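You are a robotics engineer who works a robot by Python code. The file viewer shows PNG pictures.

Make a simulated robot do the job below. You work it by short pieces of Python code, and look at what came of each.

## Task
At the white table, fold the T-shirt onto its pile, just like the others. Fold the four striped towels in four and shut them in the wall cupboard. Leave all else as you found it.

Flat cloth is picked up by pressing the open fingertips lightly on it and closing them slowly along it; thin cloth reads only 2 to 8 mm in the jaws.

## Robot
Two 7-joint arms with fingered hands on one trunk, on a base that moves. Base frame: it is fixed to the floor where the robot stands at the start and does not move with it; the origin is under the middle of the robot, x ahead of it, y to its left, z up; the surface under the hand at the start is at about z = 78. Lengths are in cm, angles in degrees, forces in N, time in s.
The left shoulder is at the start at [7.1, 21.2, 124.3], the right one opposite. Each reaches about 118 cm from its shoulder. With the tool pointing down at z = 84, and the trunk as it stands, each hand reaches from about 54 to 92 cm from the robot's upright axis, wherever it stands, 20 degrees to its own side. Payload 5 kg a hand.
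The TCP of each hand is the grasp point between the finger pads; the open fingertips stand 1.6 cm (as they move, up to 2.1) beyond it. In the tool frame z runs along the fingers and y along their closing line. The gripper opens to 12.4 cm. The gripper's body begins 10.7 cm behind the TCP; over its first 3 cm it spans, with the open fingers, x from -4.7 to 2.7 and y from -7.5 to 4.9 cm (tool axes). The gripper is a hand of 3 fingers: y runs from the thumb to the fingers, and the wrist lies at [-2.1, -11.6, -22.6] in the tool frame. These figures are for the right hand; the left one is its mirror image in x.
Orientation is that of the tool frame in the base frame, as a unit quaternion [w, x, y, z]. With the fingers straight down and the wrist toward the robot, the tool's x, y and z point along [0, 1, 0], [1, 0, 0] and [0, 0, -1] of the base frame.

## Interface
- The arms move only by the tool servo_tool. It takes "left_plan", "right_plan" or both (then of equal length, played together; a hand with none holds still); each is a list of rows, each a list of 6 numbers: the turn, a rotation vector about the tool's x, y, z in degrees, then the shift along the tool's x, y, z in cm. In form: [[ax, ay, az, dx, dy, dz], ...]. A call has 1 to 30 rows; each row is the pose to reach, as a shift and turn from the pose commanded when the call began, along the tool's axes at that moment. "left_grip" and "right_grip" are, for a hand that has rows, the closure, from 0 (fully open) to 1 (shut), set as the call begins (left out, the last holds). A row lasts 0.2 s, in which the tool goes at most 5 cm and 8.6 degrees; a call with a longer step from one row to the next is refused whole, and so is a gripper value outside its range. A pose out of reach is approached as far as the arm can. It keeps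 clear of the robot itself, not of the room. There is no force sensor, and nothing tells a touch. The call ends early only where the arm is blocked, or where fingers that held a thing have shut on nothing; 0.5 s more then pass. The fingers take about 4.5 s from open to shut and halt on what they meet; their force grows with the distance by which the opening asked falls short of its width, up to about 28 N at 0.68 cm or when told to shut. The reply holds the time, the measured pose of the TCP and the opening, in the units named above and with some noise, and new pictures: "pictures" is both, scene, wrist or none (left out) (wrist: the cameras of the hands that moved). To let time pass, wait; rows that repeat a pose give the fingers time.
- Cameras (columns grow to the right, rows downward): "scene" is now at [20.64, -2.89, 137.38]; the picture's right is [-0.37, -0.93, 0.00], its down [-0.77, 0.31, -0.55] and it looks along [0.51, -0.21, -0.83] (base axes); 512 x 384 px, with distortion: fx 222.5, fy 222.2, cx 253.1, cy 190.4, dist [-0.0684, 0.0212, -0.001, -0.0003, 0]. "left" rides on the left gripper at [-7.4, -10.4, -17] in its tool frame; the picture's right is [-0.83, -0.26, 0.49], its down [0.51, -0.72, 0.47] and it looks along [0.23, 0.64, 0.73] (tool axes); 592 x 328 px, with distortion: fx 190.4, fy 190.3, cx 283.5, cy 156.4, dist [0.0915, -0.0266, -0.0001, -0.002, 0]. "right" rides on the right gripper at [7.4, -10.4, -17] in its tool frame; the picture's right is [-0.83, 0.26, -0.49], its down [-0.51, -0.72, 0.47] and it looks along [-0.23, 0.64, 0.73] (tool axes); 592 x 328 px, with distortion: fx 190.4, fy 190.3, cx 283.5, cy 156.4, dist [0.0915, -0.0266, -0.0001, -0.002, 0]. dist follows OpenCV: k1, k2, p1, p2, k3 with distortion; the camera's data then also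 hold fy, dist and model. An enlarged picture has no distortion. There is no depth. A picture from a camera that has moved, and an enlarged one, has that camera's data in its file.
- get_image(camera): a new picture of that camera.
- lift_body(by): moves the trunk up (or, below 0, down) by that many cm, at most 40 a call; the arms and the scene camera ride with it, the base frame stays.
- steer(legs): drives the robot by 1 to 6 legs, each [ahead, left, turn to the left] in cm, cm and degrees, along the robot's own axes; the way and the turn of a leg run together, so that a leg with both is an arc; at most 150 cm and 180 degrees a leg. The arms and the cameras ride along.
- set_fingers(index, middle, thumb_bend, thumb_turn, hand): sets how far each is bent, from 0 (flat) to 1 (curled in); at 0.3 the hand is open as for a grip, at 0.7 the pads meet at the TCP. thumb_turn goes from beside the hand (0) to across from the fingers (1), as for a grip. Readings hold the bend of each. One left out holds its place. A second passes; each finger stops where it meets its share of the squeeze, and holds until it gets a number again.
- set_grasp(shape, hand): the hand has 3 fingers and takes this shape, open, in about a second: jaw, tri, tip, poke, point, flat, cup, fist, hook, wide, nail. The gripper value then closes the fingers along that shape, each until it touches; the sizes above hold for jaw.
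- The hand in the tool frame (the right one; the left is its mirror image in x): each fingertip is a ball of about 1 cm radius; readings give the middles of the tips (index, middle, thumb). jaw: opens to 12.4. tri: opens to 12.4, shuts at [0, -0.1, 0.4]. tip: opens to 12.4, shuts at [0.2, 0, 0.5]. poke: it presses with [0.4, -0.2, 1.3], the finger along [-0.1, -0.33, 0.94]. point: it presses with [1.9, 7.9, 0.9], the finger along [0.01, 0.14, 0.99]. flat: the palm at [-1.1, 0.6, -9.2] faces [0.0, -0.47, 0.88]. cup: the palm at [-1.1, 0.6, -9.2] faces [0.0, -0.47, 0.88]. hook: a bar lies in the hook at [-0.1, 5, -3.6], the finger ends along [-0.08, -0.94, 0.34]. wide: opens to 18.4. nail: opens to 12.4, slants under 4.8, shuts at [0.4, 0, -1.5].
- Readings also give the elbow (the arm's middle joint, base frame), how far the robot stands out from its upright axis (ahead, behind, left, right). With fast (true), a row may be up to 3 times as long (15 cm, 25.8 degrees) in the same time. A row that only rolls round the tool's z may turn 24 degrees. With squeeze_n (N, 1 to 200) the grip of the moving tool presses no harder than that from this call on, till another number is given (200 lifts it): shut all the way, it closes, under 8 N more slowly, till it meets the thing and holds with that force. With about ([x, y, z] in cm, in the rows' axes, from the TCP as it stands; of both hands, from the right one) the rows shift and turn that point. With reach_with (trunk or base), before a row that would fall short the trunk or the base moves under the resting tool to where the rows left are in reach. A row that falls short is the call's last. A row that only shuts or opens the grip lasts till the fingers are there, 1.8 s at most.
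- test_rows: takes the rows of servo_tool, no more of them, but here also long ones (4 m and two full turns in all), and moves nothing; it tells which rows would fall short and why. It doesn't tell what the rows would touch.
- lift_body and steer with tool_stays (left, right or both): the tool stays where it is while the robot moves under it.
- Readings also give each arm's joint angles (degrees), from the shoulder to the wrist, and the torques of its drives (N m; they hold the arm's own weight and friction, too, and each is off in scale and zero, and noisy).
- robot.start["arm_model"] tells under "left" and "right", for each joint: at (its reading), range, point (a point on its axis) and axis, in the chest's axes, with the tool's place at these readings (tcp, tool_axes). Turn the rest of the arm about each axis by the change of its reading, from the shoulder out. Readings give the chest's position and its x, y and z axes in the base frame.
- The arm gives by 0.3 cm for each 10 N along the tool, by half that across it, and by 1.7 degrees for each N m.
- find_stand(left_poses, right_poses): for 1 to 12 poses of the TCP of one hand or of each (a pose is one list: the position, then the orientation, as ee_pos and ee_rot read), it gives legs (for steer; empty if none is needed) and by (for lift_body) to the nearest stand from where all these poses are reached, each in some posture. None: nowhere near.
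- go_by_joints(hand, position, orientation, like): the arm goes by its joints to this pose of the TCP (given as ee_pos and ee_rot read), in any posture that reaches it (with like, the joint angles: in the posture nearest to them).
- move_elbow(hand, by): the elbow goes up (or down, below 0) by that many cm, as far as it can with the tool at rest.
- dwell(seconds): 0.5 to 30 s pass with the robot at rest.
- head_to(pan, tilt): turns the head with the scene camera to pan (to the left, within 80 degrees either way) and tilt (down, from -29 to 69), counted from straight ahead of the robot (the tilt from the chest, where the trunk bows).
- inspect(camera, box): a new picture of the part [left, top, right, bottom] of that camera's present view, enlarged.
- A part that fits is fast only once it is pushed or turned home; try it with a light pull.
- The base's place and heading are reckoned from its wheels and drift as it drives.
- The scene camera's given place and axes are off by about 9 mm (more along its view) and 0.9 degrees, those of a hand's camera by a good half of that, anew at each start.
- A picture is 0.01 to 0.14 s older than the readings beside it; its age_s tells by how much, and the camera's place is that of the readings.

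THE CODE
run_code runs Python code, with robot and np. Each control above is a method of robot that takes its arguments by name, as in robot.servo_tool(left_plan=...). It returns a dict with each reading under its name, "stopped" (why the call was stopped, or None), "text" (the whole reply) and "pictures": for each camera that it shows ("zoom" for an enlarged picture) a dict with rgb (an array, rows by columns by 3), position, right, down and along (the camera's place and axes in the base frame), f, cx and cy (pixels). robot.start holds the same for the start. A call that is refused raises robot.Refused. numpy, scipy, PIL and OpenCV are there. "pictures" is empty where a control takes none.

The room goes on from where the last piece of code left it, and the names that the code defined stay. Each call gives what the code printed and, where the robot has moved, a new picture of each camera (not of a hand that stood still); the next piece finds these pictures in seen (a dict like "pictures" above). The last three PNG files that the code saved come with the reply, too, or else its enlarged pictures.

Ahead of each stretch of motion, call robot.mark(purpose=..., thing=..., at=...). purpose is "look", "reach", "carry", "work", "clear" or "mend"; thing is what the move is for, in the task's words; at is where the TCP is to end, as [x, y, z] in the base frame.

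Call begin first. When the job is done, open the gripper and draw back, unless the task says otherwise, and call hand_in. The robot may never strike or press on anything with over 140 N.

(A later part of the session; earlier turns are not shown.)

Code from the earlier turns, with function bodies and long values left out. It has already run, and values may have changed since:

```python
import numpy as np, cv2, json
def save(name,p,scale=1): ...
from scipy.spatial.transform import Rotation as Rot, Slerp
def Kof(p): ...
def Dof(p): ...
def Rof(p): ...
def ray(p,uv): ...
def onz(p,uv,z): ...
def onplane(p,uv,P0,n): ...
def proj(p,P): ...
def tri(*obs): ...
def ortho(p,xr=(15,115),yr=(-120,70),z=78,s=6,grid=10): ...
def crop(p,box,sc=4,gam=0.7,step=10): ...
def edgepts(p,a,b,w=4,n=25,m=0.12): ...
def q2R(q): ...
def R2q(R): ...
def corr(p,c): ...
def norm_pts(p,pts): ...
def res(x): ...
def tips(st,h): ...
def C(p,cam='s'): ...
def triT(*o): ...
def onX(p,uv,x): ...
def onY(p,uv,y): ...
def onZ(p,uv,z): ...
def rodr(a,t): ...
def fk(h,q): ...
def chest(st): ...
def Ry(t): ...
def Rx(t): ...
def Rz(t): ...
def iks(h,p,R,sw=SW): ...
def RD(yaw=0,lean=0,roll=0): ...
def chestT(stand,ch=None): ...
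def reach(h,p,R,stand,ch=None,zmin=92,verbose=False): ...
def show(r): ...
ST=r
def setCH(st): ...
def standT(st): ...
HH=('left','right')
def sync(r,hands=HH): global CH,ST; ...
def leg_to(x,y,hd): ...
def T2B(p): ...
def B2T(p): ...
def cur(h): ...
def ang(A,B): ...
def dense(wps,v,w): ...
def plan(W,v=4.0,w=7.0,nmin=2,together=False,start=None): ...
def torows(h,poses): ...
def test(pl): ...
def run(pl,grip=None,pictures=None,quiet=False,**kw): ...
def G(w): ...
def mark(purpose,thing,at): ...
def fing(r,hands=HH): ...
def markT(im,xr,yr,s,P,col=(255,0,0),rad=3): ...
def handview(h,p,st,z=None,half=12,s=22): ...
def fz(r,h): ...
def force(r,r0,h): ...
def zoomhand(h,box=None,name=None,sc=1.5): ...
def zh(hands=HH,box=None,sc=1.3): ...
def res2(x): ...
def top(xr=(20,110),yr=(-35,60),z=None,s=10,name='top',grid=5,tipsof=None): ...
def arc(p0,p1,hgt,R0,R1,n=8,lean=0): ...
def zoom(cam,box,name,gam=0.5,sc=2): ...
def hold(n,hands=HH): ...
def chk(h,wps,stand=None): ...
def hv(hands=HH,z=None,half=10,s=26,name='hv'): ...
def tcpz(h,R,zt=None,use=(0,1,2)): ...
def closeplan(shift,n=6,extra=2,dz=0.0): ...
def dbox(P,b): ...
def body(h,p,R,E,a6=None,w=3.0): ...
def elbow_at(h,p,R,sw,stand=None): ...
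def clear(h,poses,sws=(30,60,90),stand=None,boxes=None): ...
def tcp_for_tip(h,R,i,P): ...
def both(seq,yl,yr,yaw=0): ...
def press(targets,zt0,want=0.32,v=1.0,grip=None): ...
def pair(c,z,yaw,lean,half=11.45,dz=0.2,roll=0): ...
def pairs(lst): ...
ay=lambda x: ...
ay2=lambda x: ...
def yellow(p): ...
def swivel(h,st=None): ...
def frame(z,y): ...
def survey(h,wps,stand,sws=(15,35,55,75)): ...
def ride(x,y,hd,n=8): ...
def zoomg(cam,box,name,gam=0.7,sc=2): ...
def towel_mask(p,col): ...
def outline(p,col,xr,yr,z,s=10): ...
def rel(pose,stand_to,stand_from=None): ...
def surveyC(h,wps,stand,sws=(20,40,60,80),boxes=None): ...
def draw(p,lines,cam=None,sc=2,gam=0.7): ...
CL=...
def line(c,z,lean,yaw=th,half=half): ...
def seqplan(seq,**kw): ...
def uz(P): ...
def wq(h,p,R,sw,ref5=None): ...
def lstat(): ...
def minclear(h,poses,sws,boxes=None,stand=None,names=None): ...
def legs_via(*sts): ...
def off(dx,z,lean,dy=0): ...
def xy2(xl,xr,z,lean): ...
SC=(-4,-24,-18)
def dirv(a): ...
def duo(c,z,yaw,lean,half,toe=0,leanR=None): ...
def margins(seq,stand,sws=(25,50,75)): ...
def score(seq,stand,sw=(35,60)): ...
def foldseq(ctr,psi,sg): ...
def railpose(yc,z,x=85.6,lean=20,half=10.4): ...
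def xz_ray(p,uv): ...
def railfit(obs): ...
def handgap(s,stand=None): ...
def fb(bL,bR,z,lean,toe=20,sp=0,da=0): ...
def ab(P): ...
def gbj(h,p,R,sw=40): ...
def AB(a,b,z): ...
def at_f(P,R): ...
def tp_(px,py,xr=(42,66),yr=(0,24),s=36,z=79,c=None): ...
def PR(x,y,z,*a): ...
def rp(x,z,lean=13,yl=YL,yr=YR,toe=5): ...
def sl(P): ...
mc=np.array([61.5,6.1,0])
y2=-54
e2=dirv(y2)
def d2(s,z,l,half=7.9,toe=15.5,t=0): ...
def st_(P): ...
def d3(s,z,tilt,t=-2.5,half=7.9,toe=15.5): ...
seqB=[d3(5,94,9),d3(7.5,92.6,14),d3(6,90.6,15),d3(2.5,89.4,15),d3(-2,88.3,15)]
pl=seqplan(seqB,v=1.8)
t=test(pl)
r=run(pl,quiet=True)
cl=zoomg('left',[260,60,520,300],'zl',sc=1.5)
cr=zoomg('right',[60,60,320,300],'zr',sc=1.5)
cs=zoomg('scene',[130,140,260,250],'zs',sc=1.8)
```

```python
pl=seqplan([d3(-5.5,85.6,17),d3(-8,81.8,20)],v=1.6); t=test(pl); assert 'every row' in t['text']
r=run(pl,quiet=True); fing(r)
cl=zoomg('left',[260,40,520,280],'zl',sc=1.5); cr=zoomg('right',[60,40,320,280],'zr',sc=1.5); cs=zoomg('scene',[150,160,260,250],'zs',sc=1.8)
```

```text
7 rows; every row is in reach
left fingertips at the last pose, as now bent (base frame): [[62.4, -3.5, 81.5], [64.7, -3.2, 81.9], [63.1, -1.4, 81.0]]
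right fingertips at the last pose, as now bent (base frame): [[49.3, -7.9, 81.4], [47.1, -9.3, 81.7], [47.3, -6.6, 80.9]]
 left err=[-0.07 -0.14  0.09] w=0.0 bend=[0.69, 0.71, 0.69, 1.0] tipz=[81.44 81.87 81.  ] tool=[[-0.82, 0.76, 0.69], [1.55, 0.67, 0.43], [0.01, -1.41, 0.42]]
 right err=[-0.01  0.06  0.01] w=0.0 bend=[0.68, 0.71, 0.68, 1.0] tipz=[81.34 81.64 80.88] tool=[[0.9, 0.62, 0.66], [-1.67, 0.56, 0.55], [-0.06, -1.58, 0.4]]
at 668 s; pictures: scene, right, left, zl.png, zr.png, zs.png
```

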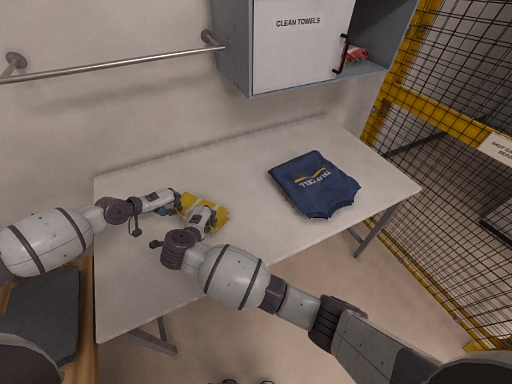

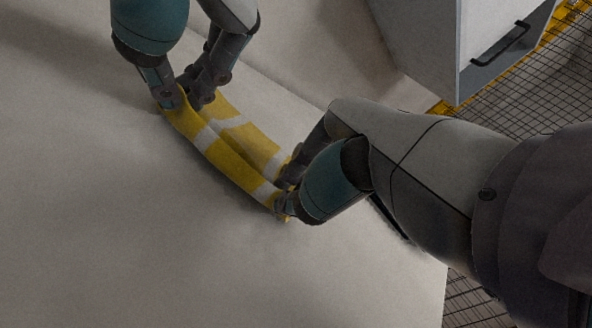

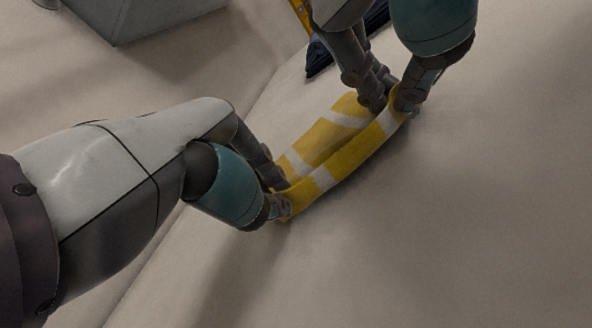

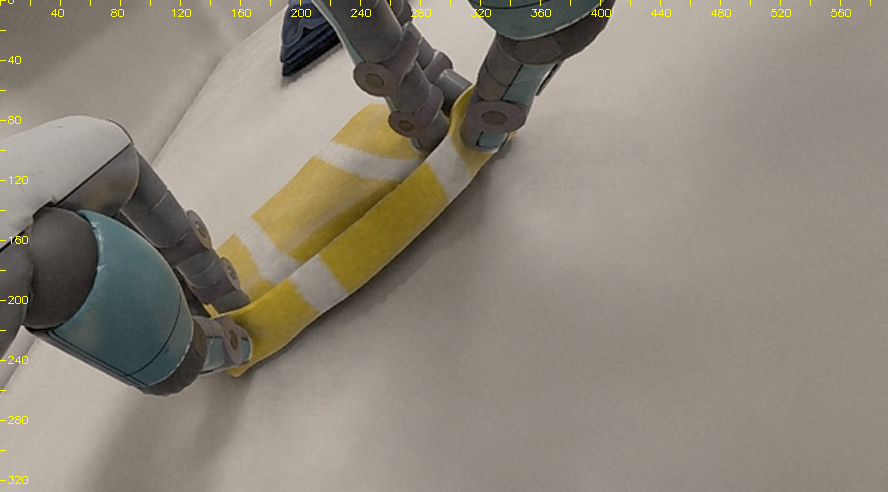

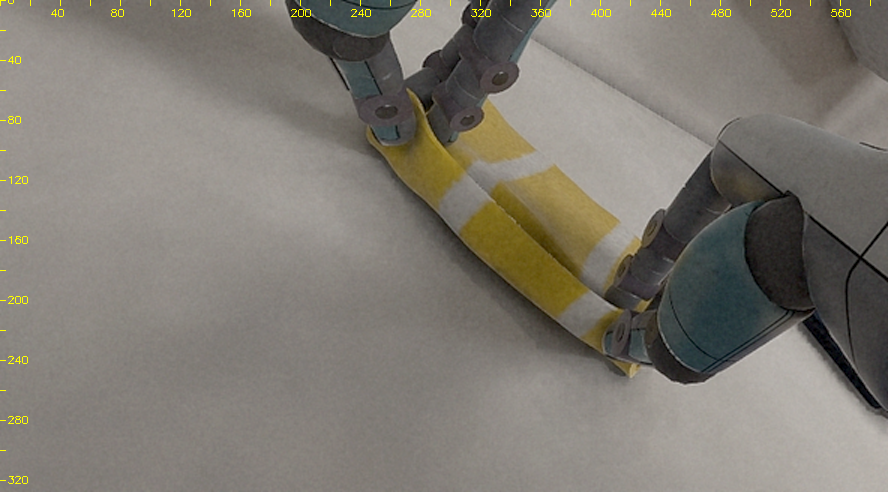

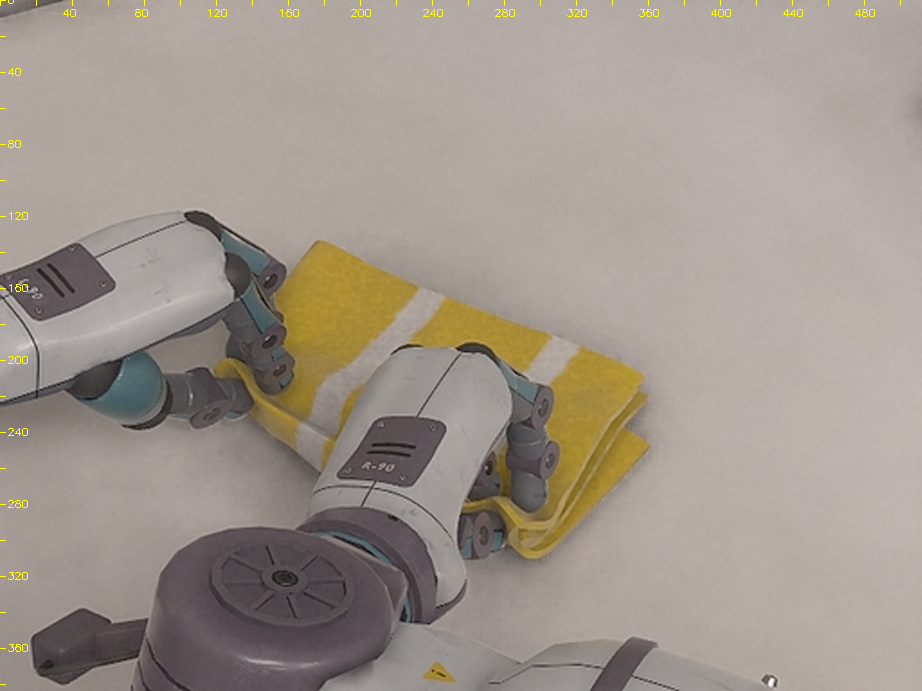

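```python
mark('clear','yellow towel',[45,40,97])
pl=seqplan([d3(-9.6,82.8,21)],v=0.3,nmin=7); print(len(pl['left']))
r=run(pl,grip={'left':G(4.6),'right':G(4.6)},quiet=True); fing(r)
Lp=PR(47,41,97,-25,28); Rh=PR(60,2,90,15,0)
a1=d3(-10.5,88,19)
a2={'left':PR(56,29,94,-52,24),'right':PR(50,5,91.5,-20,10)}
seq=[a1,a2,{'left':Lp,'right':Rh}]
margins(seq,standT(ST))
pl=seqplan(seq,v=4); t=test(pl); assert 'every row' in t['text']
print([handgap({h:pl[h][i] for h in HH})[0] for i in range(0,len(pl['left']))])
r=run(pl,quiet=True); print(swivel('left'),swivel('right'))
cs=top((40,78),(-10,28),z=79.5,s=24,name='top'); cr=zoomg('right',[60,100,320,328],'zr',sc=1.5); cl=zoomg('left',[290,60,500,220],'zl',sc=1.6)
```

```text
8
 left err=[-0.   -0.1   0.02] w=4.65 bend=[0.55, 0.55, 0.55, 1.0] tipz=[83.49 83.76 81.24] tool=[[-0.79, 3.35, 0.52], [1.47, 3.34, 0.45], [0.05, -3.41, 0.36]]
 right err=[-0.01  0.03  0.04] w=4.74 bend=[0.55, 0.55, 0.55, 1.0] tipz=[83.47 83.73 81.2 ] tool=[[0.88, 3.26, 0.54], [-1.53, 3.24, 0.49], [0.05, -3.44, 0.39]]
   l:36/38/38 q6=-56  r:12/8/11 q6=-107
   l:25/25/25 q6=-60  r:29/30/35 q6=-85
   l:7/7/7 q6=-57  r:29/37/39 q6=-61
11 rows; every row is in reach
left fingertips at the last pose, as now bent (base frame): [[58.6, 23.0, 98.2], [60.1, 24.7, 98.2], [54.7, 27.5, 95.1]]
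right fingertips at the last pose, as now bent (base frame): [[61.3, -14.5, 89.5], [61.2, -17.0, 89.5], [54.6, -15.2, 89.6]]
[2.9, 2.9, 4.8, 9.8, 14.8, 16.8, 19.0, 21.5, 24.5, 27.6, 28.8]
94.0 35.0
at 674 s; pictures: scene, right, left, top.png, zr.png, zl.png
```

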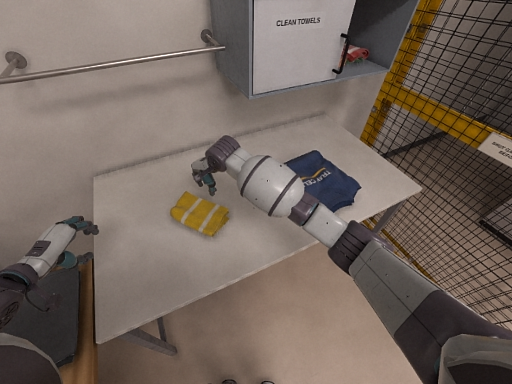

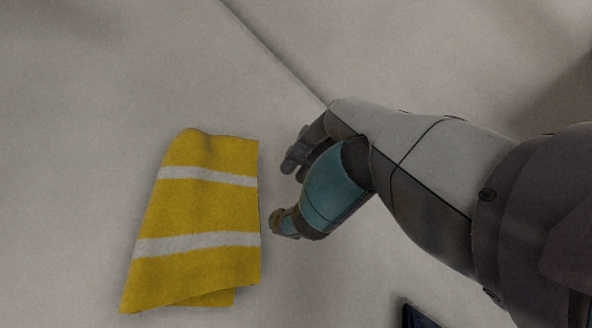

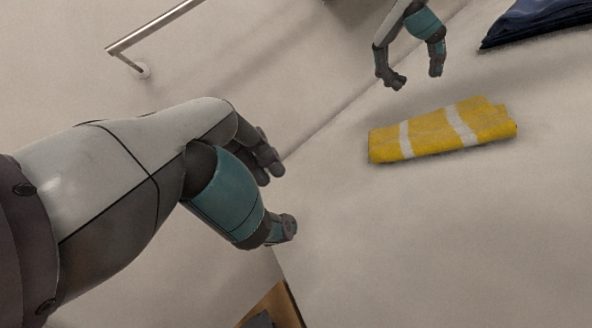

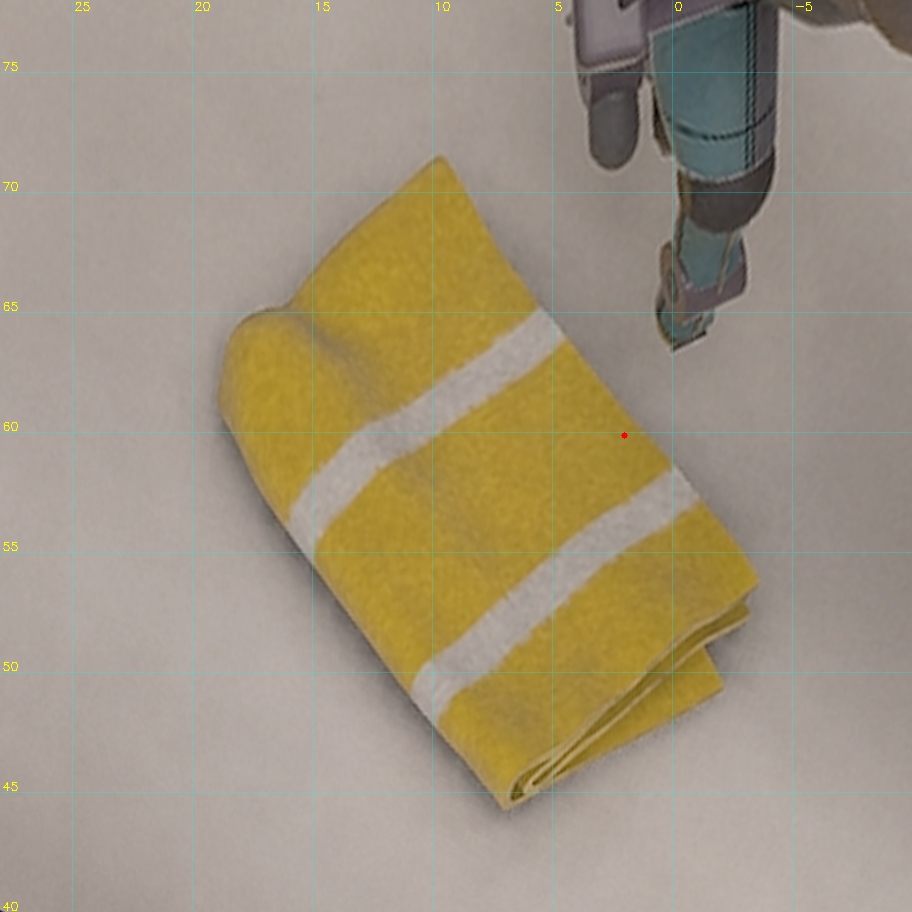

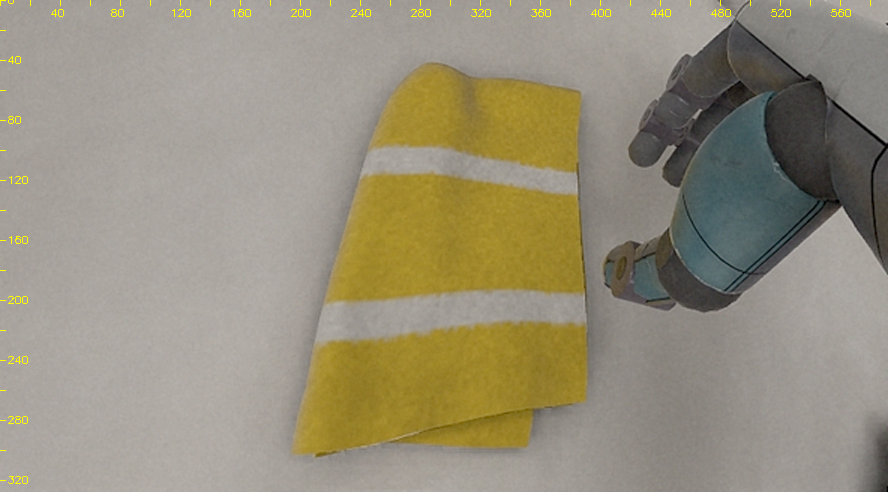

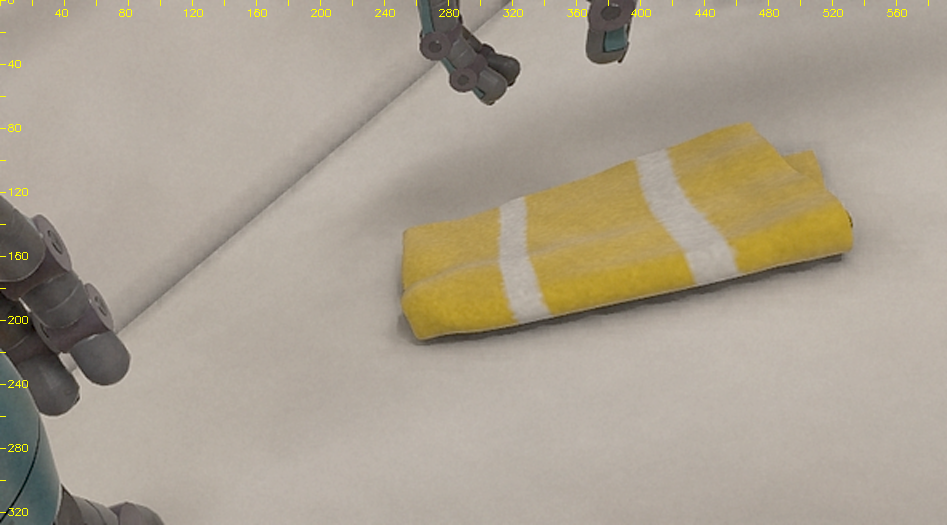

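```python
cs2=zoomg('scene',[185,195,240,240],'zs',sc=2.2,gam=0.7)
cr2=zoomg('right',[200,230,290,320],'zr',sc=1.6,gam=0.7)
print(triT((cr,(390,267)),(cl,(468,77)),(cs,tp_(759,580,(40,78),(-10,28),24,79.5))))
print(triT((cr,(351,297)),(cl,(507,94)),(cs,tp_(722,688,(40,78),(-10,28),24,79.5))))
print(triT((cr,(386,61)),(cl,(253,143)),(cs,tp_(441,156,(40,78),(-10,28),24,79.5))))
print(triT((cr,(384,121)),(cl,(319,126)),(cs,tp_(552,325,(40,78),(-10,28),24,79.5))))
print(triT((cr,(390,205)),(cl,(407,96)),(cs,tp_(686,482,(40,78),(-10,28),24,79.5))))
```

```text
(array([53.6, -3.6, 79.9]), [0.09, 0.09, 0.08])
(array([50.3, -2.4, 78.3]), [0.07, 0.15, 0.18])
(array([70.5,  9.6, 80.6]), [0.08, 0.09, 0.08])
(array([64.2,  5. , 80. ]), [0.06, 0.11, 0.15])
(array([57.6, -0.6, 80. ]), [0.1, 0.04, 0.11])
at 674 s; pictures: zs.png, zr.png
```

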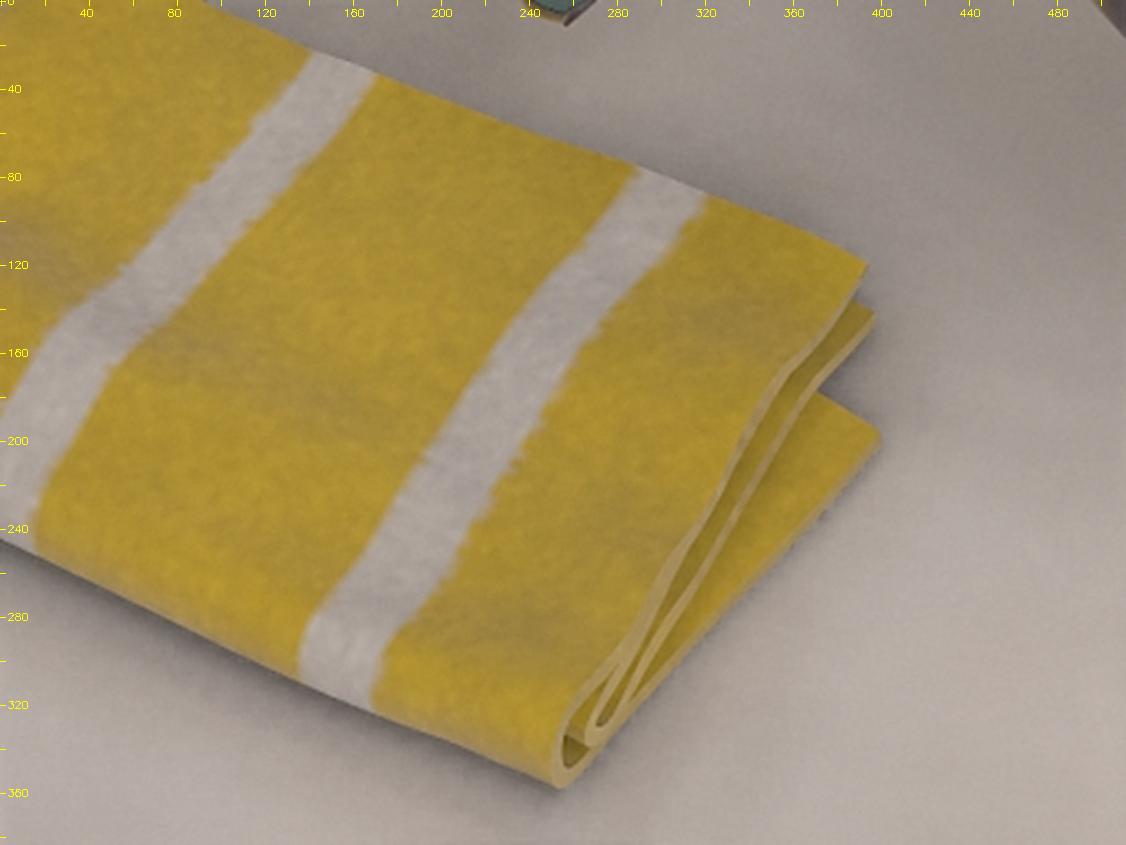

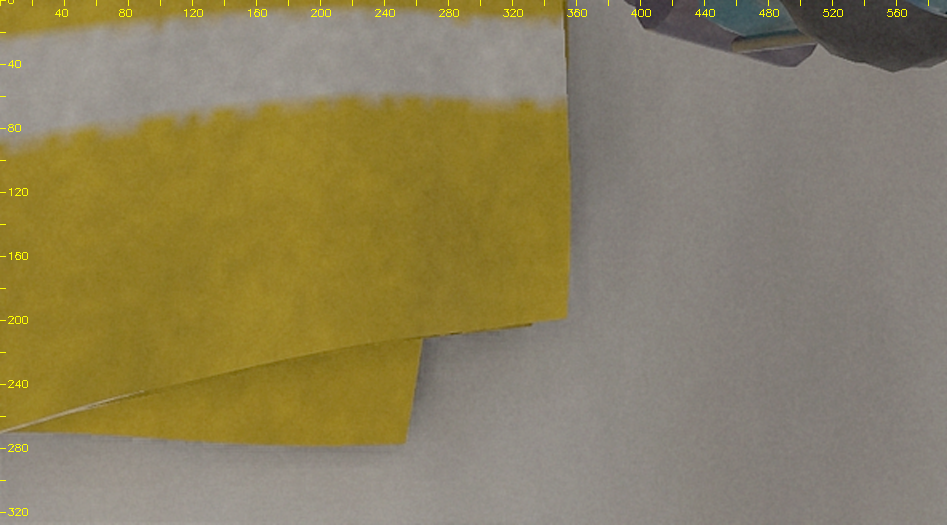

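```python
for uv in [(290,42),(312,52),(335,53),(360,57)]: print(onZ(cr,uv,80.6).round(1))
edge=np.array([65.7,14.5,0]); yg=38; c_=(edge-dirv(yg)*2.15)[:2]; Rg=RD(yg,-5.5)
mark('reach','yellow towel',[*c_,80.2])
W=[PR(63,10.5,86.5,31,-3),(np.array([*c_,82.9]),Rg)]
margins([{'right':w} for w in W],standT(ST))
pl=plan({'right':W},v=3); t=test(pl); assert 'every row' in t['text']
r=run(pl,grip={'right':G(5.7)},quiet=True); print(B2T(tips(r,'right')))
hv(['right'],z=80.4,half=9,s=36); zoomg('left',[330,80,480,180],'zl',sc=1.6)
```

```text
[63.6 17.9 80.6]
[64.4 15.7 80.6]
[66.3 14.1 80.6]
[68.3 12.  80.6]
   r:21/27/28 q6=-56
   r:16/21/22 q6=-54
6 rows; every row is in reach
right fingertips at the last pose, as now bent (base frame): [[67.7, -3.8, 82.1], [68.6, -6.1, 82.1], [61.8, -7.0, 82.9]]
[[66.3  16.16 82.2 ]
 [67.86 14.21 82.12]
 [60.83 10.75 83.12]]
at 676 s; pictures: scene, right, hv.png, zl.png
```

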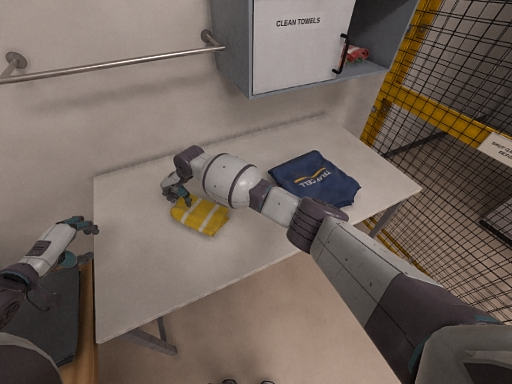

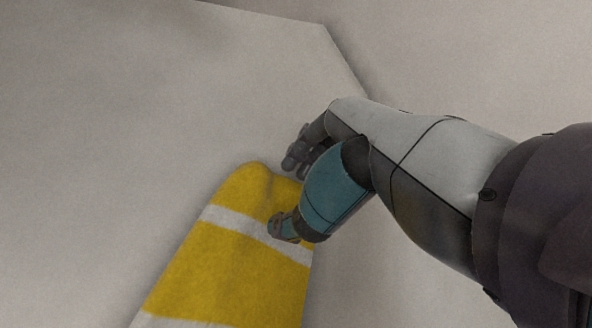

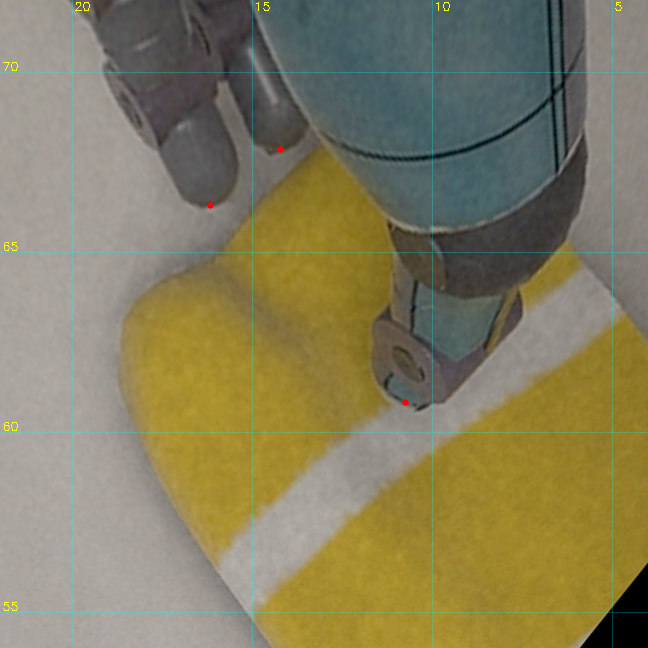

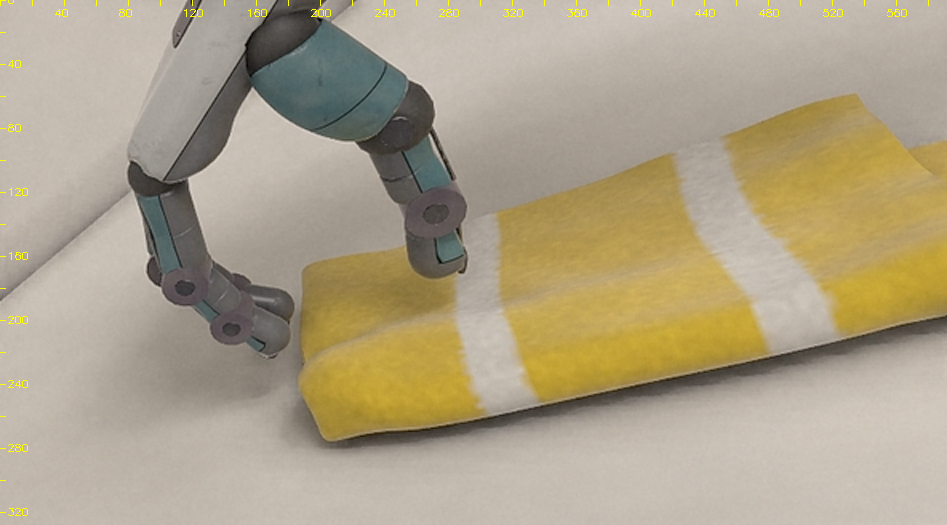

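```python
c_=c_+dirv(yg)[:2]*0.55
zt=tcpz('right',Rg,79.6)
r=run(plan({'right':[(np.array([*c_,82.2]),Rg),(np.array([*c_,zt]),Rg)]},v=1.0,nmin=3),quiet=True); fing(r,['right'])
r=run(closeplan({'right':-1.0},n=9,extra=4,dz=-0.1),grip={'right':1.0},quiet=True); fing(r,['right'])
mark('carry','yellow towel',[95,-66,126])
p,R=cur('right')
r=run(plan({'right':[(p+np.array([0,0,1.5]),RD(yg,-3)),(p-dirv(yg)*1+np.array([0,0,7]),RD(yg-2,3))]},v=1.6),quiet=True); fing(r,['right'])
zh(['right']); zoomg('left',[320,60,490,180],'zl',sc=1.6); zoomg('scene',[155,165,245,245],'zs',sc=1.8)
```

```text
tip heights [-0.8  -0.9   0.12]
 right err=[-0.08  0.09  0.37] w=5.58 bend=[0.52, 0.52, 0.54, 1.0] tipz=[79.5  79.45 80.44] tool=[[0.8, 3.82, 0.48], [-1.61, 3.84, 0.53], [-0.08, -4.1, 0.33]]
 right err=[-0.08  0.1   0.5 ] w=0.3 bend=[0.72, 0.72, 0.6, 1.0] tipz=[80.03 80.09 80.37] tool=[[0.87, -0.02, 0.36], [-1.41, -0.11, 0.31], [-0.15, -2.78, 0.3]]
 right err=[-0.04  0.03  0.09] w=0.03 bend=[0.71, 0.72, 0.6, 1.0] tipz=[86.61 86.6  86.48] tool=[[0.76, 0.0, 0.37], [-1.37, -0.01, 0.38], [-0.09, -2.6, 0.36]]
at 682 s; pictures: scene, right, zh.png, zl.png, zs.png
```

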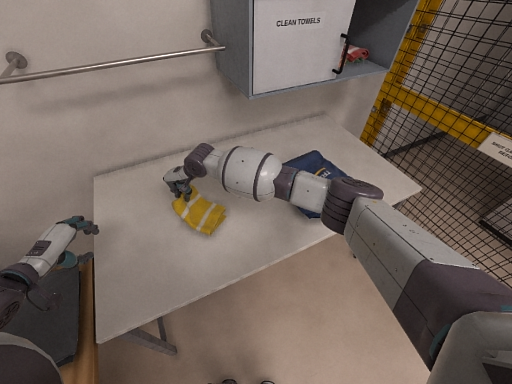

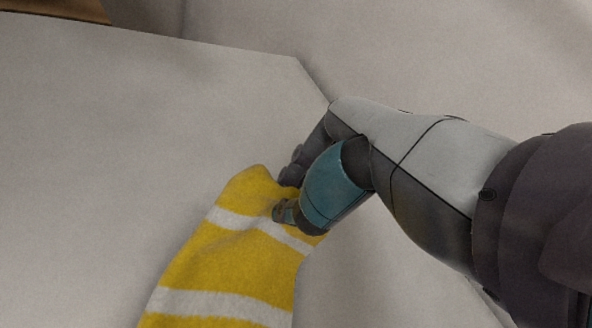

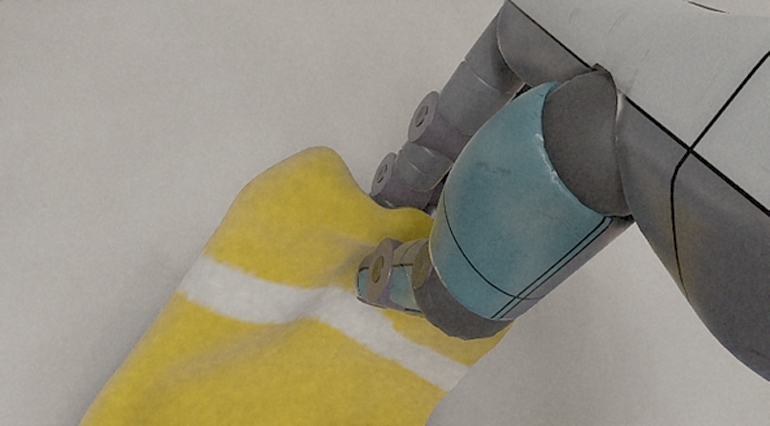

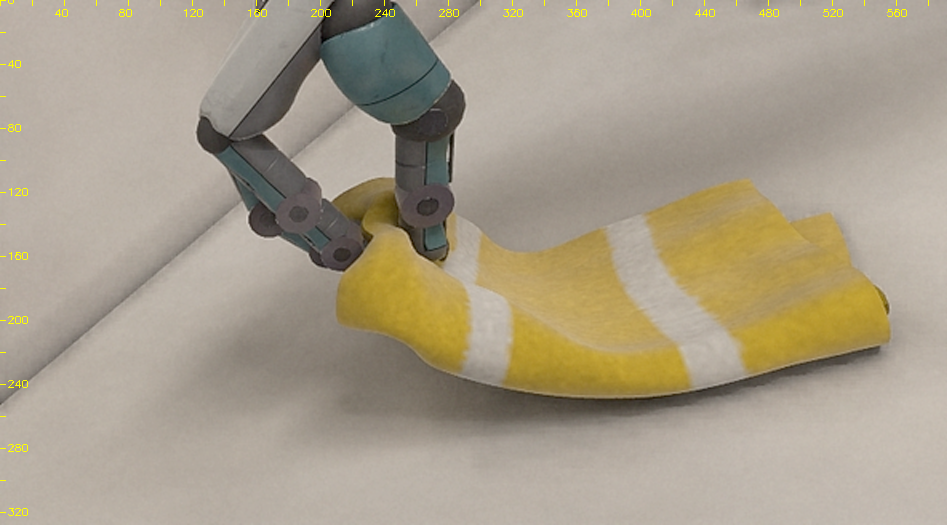

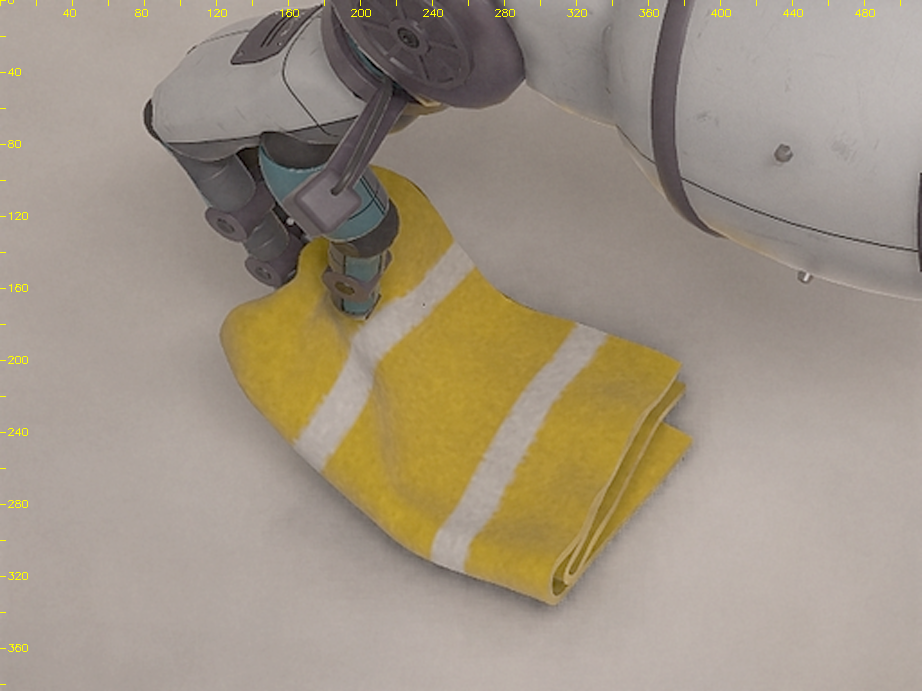

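```python
W=[PR(58.5,9,95,30,7),PR(53,4,104,20,12)]
pl=plan({'right':W},v=2.6,w=5); t=test(pl); assert 'every row' in t['text']
r=run(pl,quiet=True); fing(r,['right']); print(swivel('right'))
zoomg('right',[150,130,400,328],'zr',sc=1.5); zoomg('left',[330,0,520,130],'zl',sc=1.6); zoomg('scene',[165,140,275,240],'zs',sc=1.8)
```

```text
10 rows; every row is in reach
right fingertips at the last pose, as now bent (base frame): [[51.8, -10.6, 103.6], [52.0, -12.8, 103.6], [49.3, -11.6, 103.2]]
 right err=[-0.13  0.05  0.02] w=0.03 bend=[0.71, 0.72, 0.6, 1.0] tipz=[103.66 103.65 103.19] tool=[[0.76, 0.0, 0.37], [-1.46, 0.1, 0.4], [-0.28, -2.53, 0.31]]
59.0
at 687 s; pictures: scene, right, zr.png, zl.png, zs.png
```

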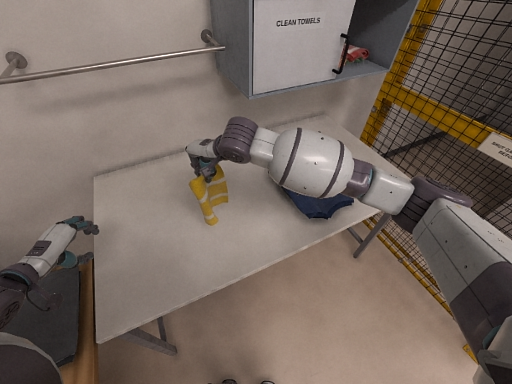

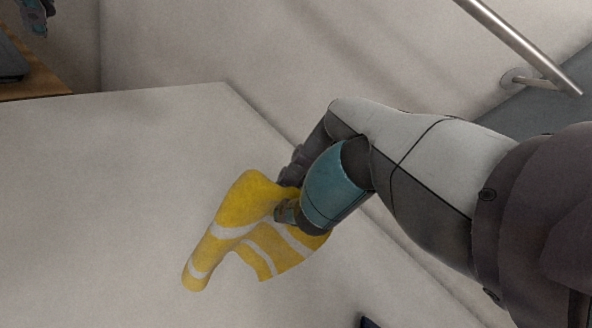

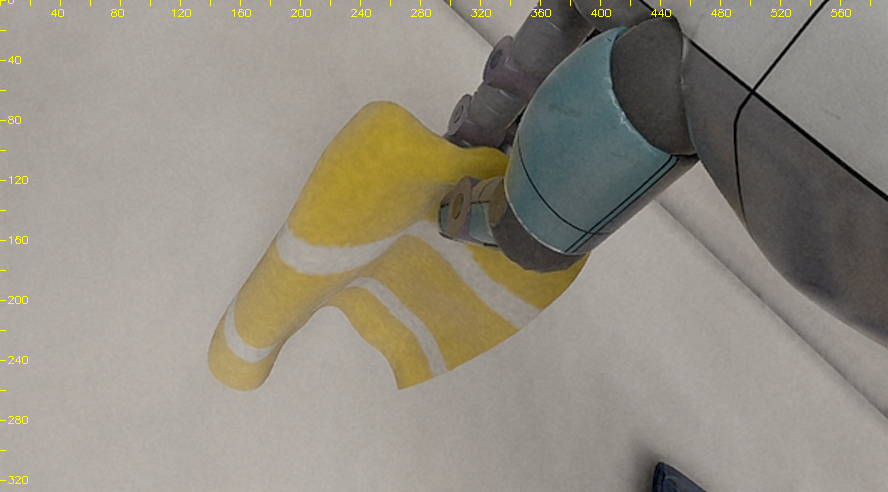

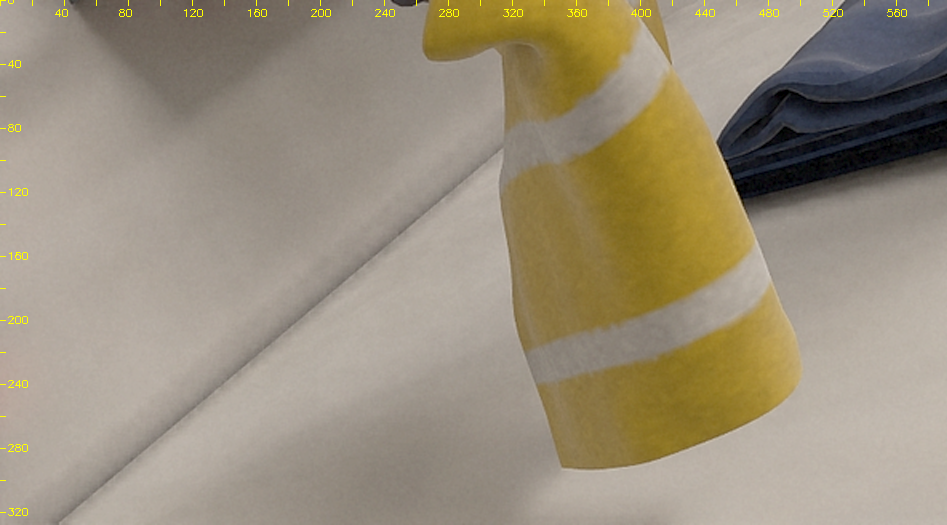

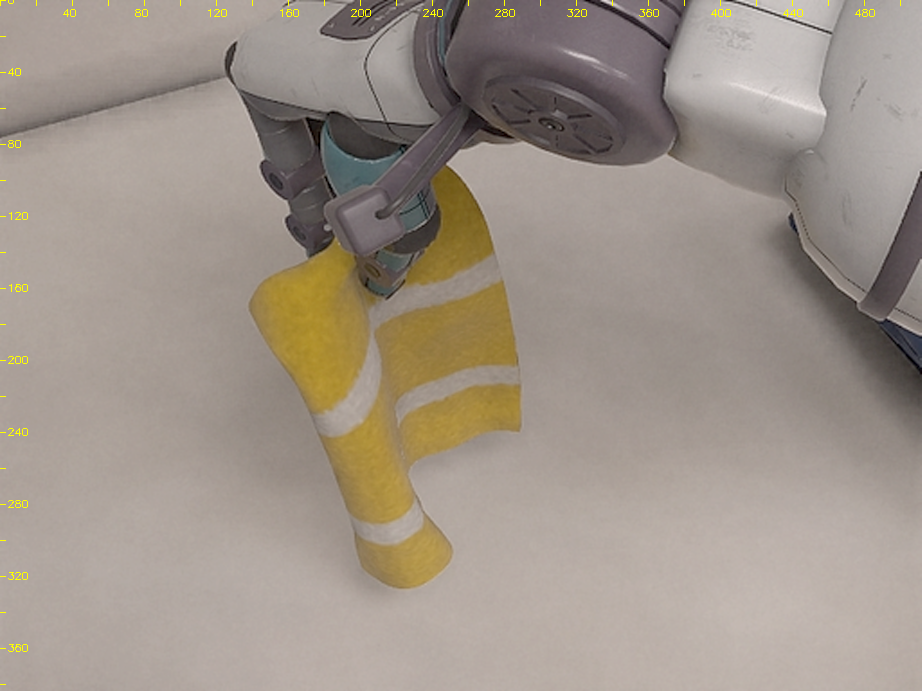

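```python
for SC2,yw in [((-4,-24,-18),2),((-4,-20,-18),-2),((-1,-24,-18),0)]:
    pathL=[PR(56,-67.5,133,yw,64,0),PR(66,-67.3,134.2,yw,70,3),PR(76,-67,134.2,yw,70,5),PR(84.5,-66.5,133.4,yw,64,6),PR(91,-66,130.5,yw,52,7),PR(93.8,-65.6,127,yw,38,7)]
    print(SC2,yw); surveyC('right',pathL,SC2,sws=(20,35,50,70))
```

```text
(-4, -24, -18) 2
   r [ 56. -68. 133.]  | 20: m17 q6=-47 E[  5. -66.  97.] cei13.5 han14.5 | 35: m17 q6=-39 E[  0. -74. 101.] cei13.5 han14.5 | 50: m17 q6=-32 E[ -4. -81. 107.] fen12.2 cei13.5 | 70: m17 q6=-29 E[ -7. -89. 118.] fen5.1 cei13.5
   r [ 66. -67. 134.]  | 20: m32 q6=-34 E[ 10. -67.  99.] cei4.9 doo9.7 | 35: m32 q6=-25 E[  7. -75. 103.] cei4.9 doo9.7 | 50: m32 q6=-20 E[  4. -81. 109.] cei4.9 doo9.7 | 70: m32 q6=-22 E[  2. -88. 120.] cei4.9 fen5.7
   r [ 76. -67. 134.]  | 20: m40 q6=-27 E[ 17. -67. 104.] cei2.4 han7.7 | 35: m48 q6=-19 E[ 14. -74. 107.] cei2.4 han7.7 | 50: m48 q6=-13 E[ 12. -80. 113.] cei2.4 han7.7 | 70: m48 q6=-17 E[ 10. -86. 122.] cei2.4 han7.7
   r [ 84. -66. 133.]  | 20: m37 q6=-28 E[ 23. -67. 109.] cei2.1 han3.4 | 35: m46 q6=-20 E[ 20. -73. 112.] cei2.1 han3.4 | 50: m54 q6=-14 E[ 19. -78. 117.] cei2.1 han3.4 | 70: m62 q6=-12 E[ 17. -83. 125.] cei2.1 han3.4
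   r [ 91. -66. 130.]  | 20: m35 q6=-35 E[ 28. -66. 115.] doo1.8 cei3.0 | 35: m42 q6=-28 E[ 26. -71. 118.] doo1.8 cei3.0 | 50: m48 q6=-21 E[ 25. -75. 121.] doo1.8 cei3.0 | 70: m54 q6=-13 E[ 23. -79. 128.] doo1.8 cei3.0
   r [ 94. -66. 127.]  | 20: m32 q6=-44 E[ 31. -64. 120.] cei2.0 doo2.5 | 35: m38 q6=-39 E[ 30. -68. 122.] cei2.2 doo2.5 | 50: m43 q6=-33 E[ 29. -72. 126.] cei2.5 doo2.5 | 70: m48 q6=-24 E[ 28. -75. 131.] doo2.5 cei2.7
(-4, -20, -18) -2
   r [ 56. -68. 133.]  | 20: m19 q6=-47 E[  5. -62.  97.] cei13.5 han14.4 | 35: m19 q6=-39 E[ -0. -70. 101.] cei13.5 han14.4 | 50: m19 q6=-33 E[ -4. -77. 107.] cei13.5 han14.4 | 70: m19 q6=-29 E[ -8. -84. 118.] fen9.1 cei13.5
   r [ 66. -67. 134.]  | 20: m33 q6=-33 E[ 10. -63. 100.] cei5.0 doo9.5 | 35: m33 q6=-25 E[  6. -71. 103.] cei5.0 doo9.5 | 50: m33 q6=-21 E[  3. -78. 109.] cei5.0 doo9.5 | 70: m33 q6=-23 E[  1. -84. 119.] cei5.0 doo9.5
   r [ 76. -67. 134.]  | 20: m40 q6=-26 E[ 16. -64. 104.] cei2.4 han6.6 | 35: m49 q6=-19 E[ 13. -71. 107.] cei2.4 han6.6 | 50: m49 q6=-14 E[ 11. -76. 113.] cei2.4 han6.6 | 70: m49 q6=-18 E[  9. -82. 122.] cei2.4 han6.6
   r [ 84. -66. 133.]  | 20: m38 q6=-27 E[ 22. -63. 109.] han2.0 cei2.1 | 35: m47 q6=-20 E[ 20. -69. 112.] han2.0 cei2.1 | 50: m55 q6=-14 E[ 18. -74. 117.] han2.0 cei2.1 | 70: m63 q6=-13 E[ 17. -79. 125.] han2.0 cei2.1
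   r [ 91. -66. 130.]  | 20: m35 q6=-34 E[ 27. -63. 115.] doo0.4 han2.7 | 35: m43 q6=-28 E[ 26. -67. 118.] doo0.4 han2.7 | 50: m49 q6=-21 E[ 24. -71. 122.] doo0.4 han2.7 | 70: m55 q6=-13 E[ 23. -75. 128.] doo0.4 han2.7
   r [ 94. -66. 127.]  | 20: m33 q6=-43 E[ 31. -61. 121.] doo1.8 cei2.1 | 35: m39 q6=-38 E[ 29. -65. 123.] doo1.8 cei2.3 | 50: m44 q6=-33 E[ 28. -68. 126.] doo1.8 cei2.6 | 70: m49 q6=-24 E[ 27. -71. 131.] doo1.8 cei2.9
(-1, -24, -18) 0
   r [ 56. -68. 133.]  | 20: m13 q6=-49 E[  6. -65.  96.] cei13.5 han14.4 | 35: m13 q6=-41 E[  1. -74. 100.] cei13.5 han14.4 | 50: m13 q6=-35 E[ -3. -81. 106.] fen12.6 cei13.5 | 70: m13 q6=-32 E[ -7. -88. 117.] fen5.3 cei13.5
   r [ 66. -67. 134.]  | 20: m27 q6=-35 E[ 11. -66.  98.] cei4.9 doo9.6 | 35: m27 q6=-28 E[  8. -74. 102.] cei4.9 doo9.6 | 50: m27 q6=-23 E[  5. -81. 108.] cei4.9 doo9.6 | 70: m27 q6=-25 E[  2. -88. 119.] cei4.9 fen5.4
   r [ 76. -67. 134.]  | 20: m40 q6=-29 E[ 18. -67. 102.] cei2.4 han7.1 | 35: m42 q6=-21 E[ 15. -74. 106.] cei2.4 han7.1 | 50: m42 q6=-17 E[ 12. -81. 111.] cei2.4 han7.1 | 70: m42 q6=-21 E[ 11. -87. 121.] cei2.4 fen7.1
   r [ 84. -66. 133.]  | 20: m38 q6=-30 E[ 24. -67. 107.] cei2.1 han2.7 | 35: m48 q6=-23 E[ 21. -73. 110.] cei2.1 han2.7 | 50: m56 q6=-17 E[ 19. -79. 115.] cei2.1 han2.7 | 70: m56 q6=-17 E[ 18. -84. 124.] cei2.1 han2.7
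   r [ 91. -66. 130.]  | 20: m36 q6=-37 E[ 29. -66. 112.] doo1.1 cei3.0 | 35: m44 q6=-31 E[ 27. -72. 115.] doo1.1 cei3.0 | 50: m51 q6=-24 E[ 25. -76. 120.] doo1.1 cei3.0 | 70: m58 q6=-17 E[ 24. -81. 127.] doo1.1 cei3.0
   r [ 94. -66. 127.]  | 20: m33 q6=-48 E[ 32. -65. 117.] doo2.1 cei2.3 | 35: m40 q6=-42 E[ 30. -70. 120.] doo2.1 cei2.6 | 50: m47 q6=-36 E[ 29. -74. 123.] doo2.1 cei3.0 | 70: m52 q6=-27 E[ 28. -77. 130.] doo2.1 cei2.7
at 687 s; pictures: none, as the robot has not moved
```

```python
carry=rel(PR(53,-67.5,131,7,52,0),SC); print(carry[0])
W=[PR(47,-13,118,8,30),carry]
survey('right',W,standT(ST))
pl=plan({'right':W},v=3.8,w=5)
t=test(pl); assert 'every row' in t['text']
r=run(pl,quiet=True); fing(r,['right']); print(swivel('right'),B2T(r['right_elbow']),r['right_joint angles'])
lg=ride(*SC); print(lg)
```

```text
[ 38.15 -33.72 131.  ]
   r [ 47. -13. 118.]  | 15: m19 E[ -1. -19.  97.] cup17 | 35: m19 E[ -5. -31. 103.] cup17 | 55: m19 E[ -8. -40. 113.] cup17 | 75: m19 E[ -8. -45. 126.] cup17
   r [ 38. -34. 131.]  | 15: m16 E[ -6. -23.  97.] pil29 | 35: m16 E[-15. -32. 102.] cup29 | 55: m16 E[-23. -40. 110.] cup29 | 75: m16 E[-28. -45. 122.] cup29
14 rows; every row is in reach
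right fingertips at the last pose, as now bent (base frame): [[27.3, -42.6, 130.7], [26.6, -44.7, 130.8], [25.4, -43.1, 128.8]]
 right err=[-0.23 -0.01 -0.09] w=0.03 bend=[0.71, 0.71, 0.6, 1.0] tipz=[130.67 130.91 128.91] tool=[[0.92, 0.02, 0.42], [-1.49, 0.4, 0.51], [-0.45, -2.29, 0.31]]
82.0 [-28.99 -45.66 126.91] [50.9, 72.6, -37.9, 127.8, 21.1, -26.5, 59.8]
left ends at [48.  7. 97.]
right ends at [ 53. -68. 131.]
{('right', 'fence'): (2.1, np.float64(1.0))}
[22.651174344857292, -37.61288325233393, 10.500000000000004]
at 691 s; pictures: scene, right
```

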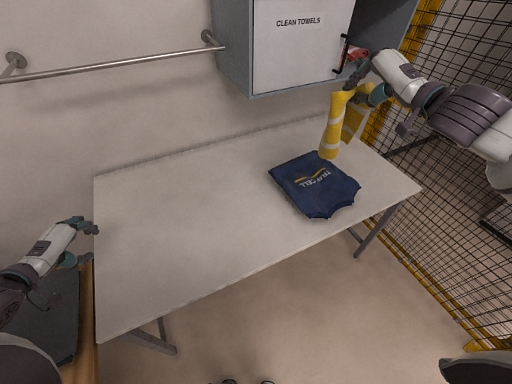

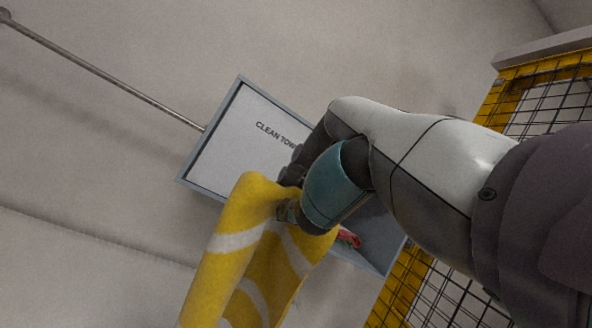

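```python
r=robot.move_elbow(hand='right',by=-24); sync(r); print(r['stopped'],swivel('right'),B2T(r['right_elbow']))
lg=ride(*SC); assert swivel('right')<55
r=robot.steer(legs=[lg]); sync(r); print(r['stopped'],standT(r),cur('right')[0],swivel('right')); fing(r,['right'])
r=robot.head_to(pan=-18,tilt=22); sync(r,[])
ps=r['pictures']['scene']; save('cup',draw(ps,CL))
cs=zoomg('scene',[170,145,310,260],'zs',sc=2); cr=zoomg('right',[120,100,400,328],'zr',sc=1.6)
```

```text
None 40.0 [-17.63 -34.11 103.61]
left ends at [48.  7. 97.]
right ends at [ 53. -67. 131.]
{}
None (np.float64(-3.503419427411403), np.float64(-23.435181934767147), np.float64(-18.400000000000002)) [ 52.82 -67.44 131.  ] 40.0
 right err=[0. 0. 0.] w=0.03 bend=[0.71, 0.71, 0.6, 1.0] tipz=[130.83 131.   129.  ] tool=[[0.91, 0.09, 0.39], [-1.49, 0.4, 0.51], [-0.45, -2.29, 0.31]]
at 702 s; pictures: scene, right, left, cup.png, zs.png, zr.png
```

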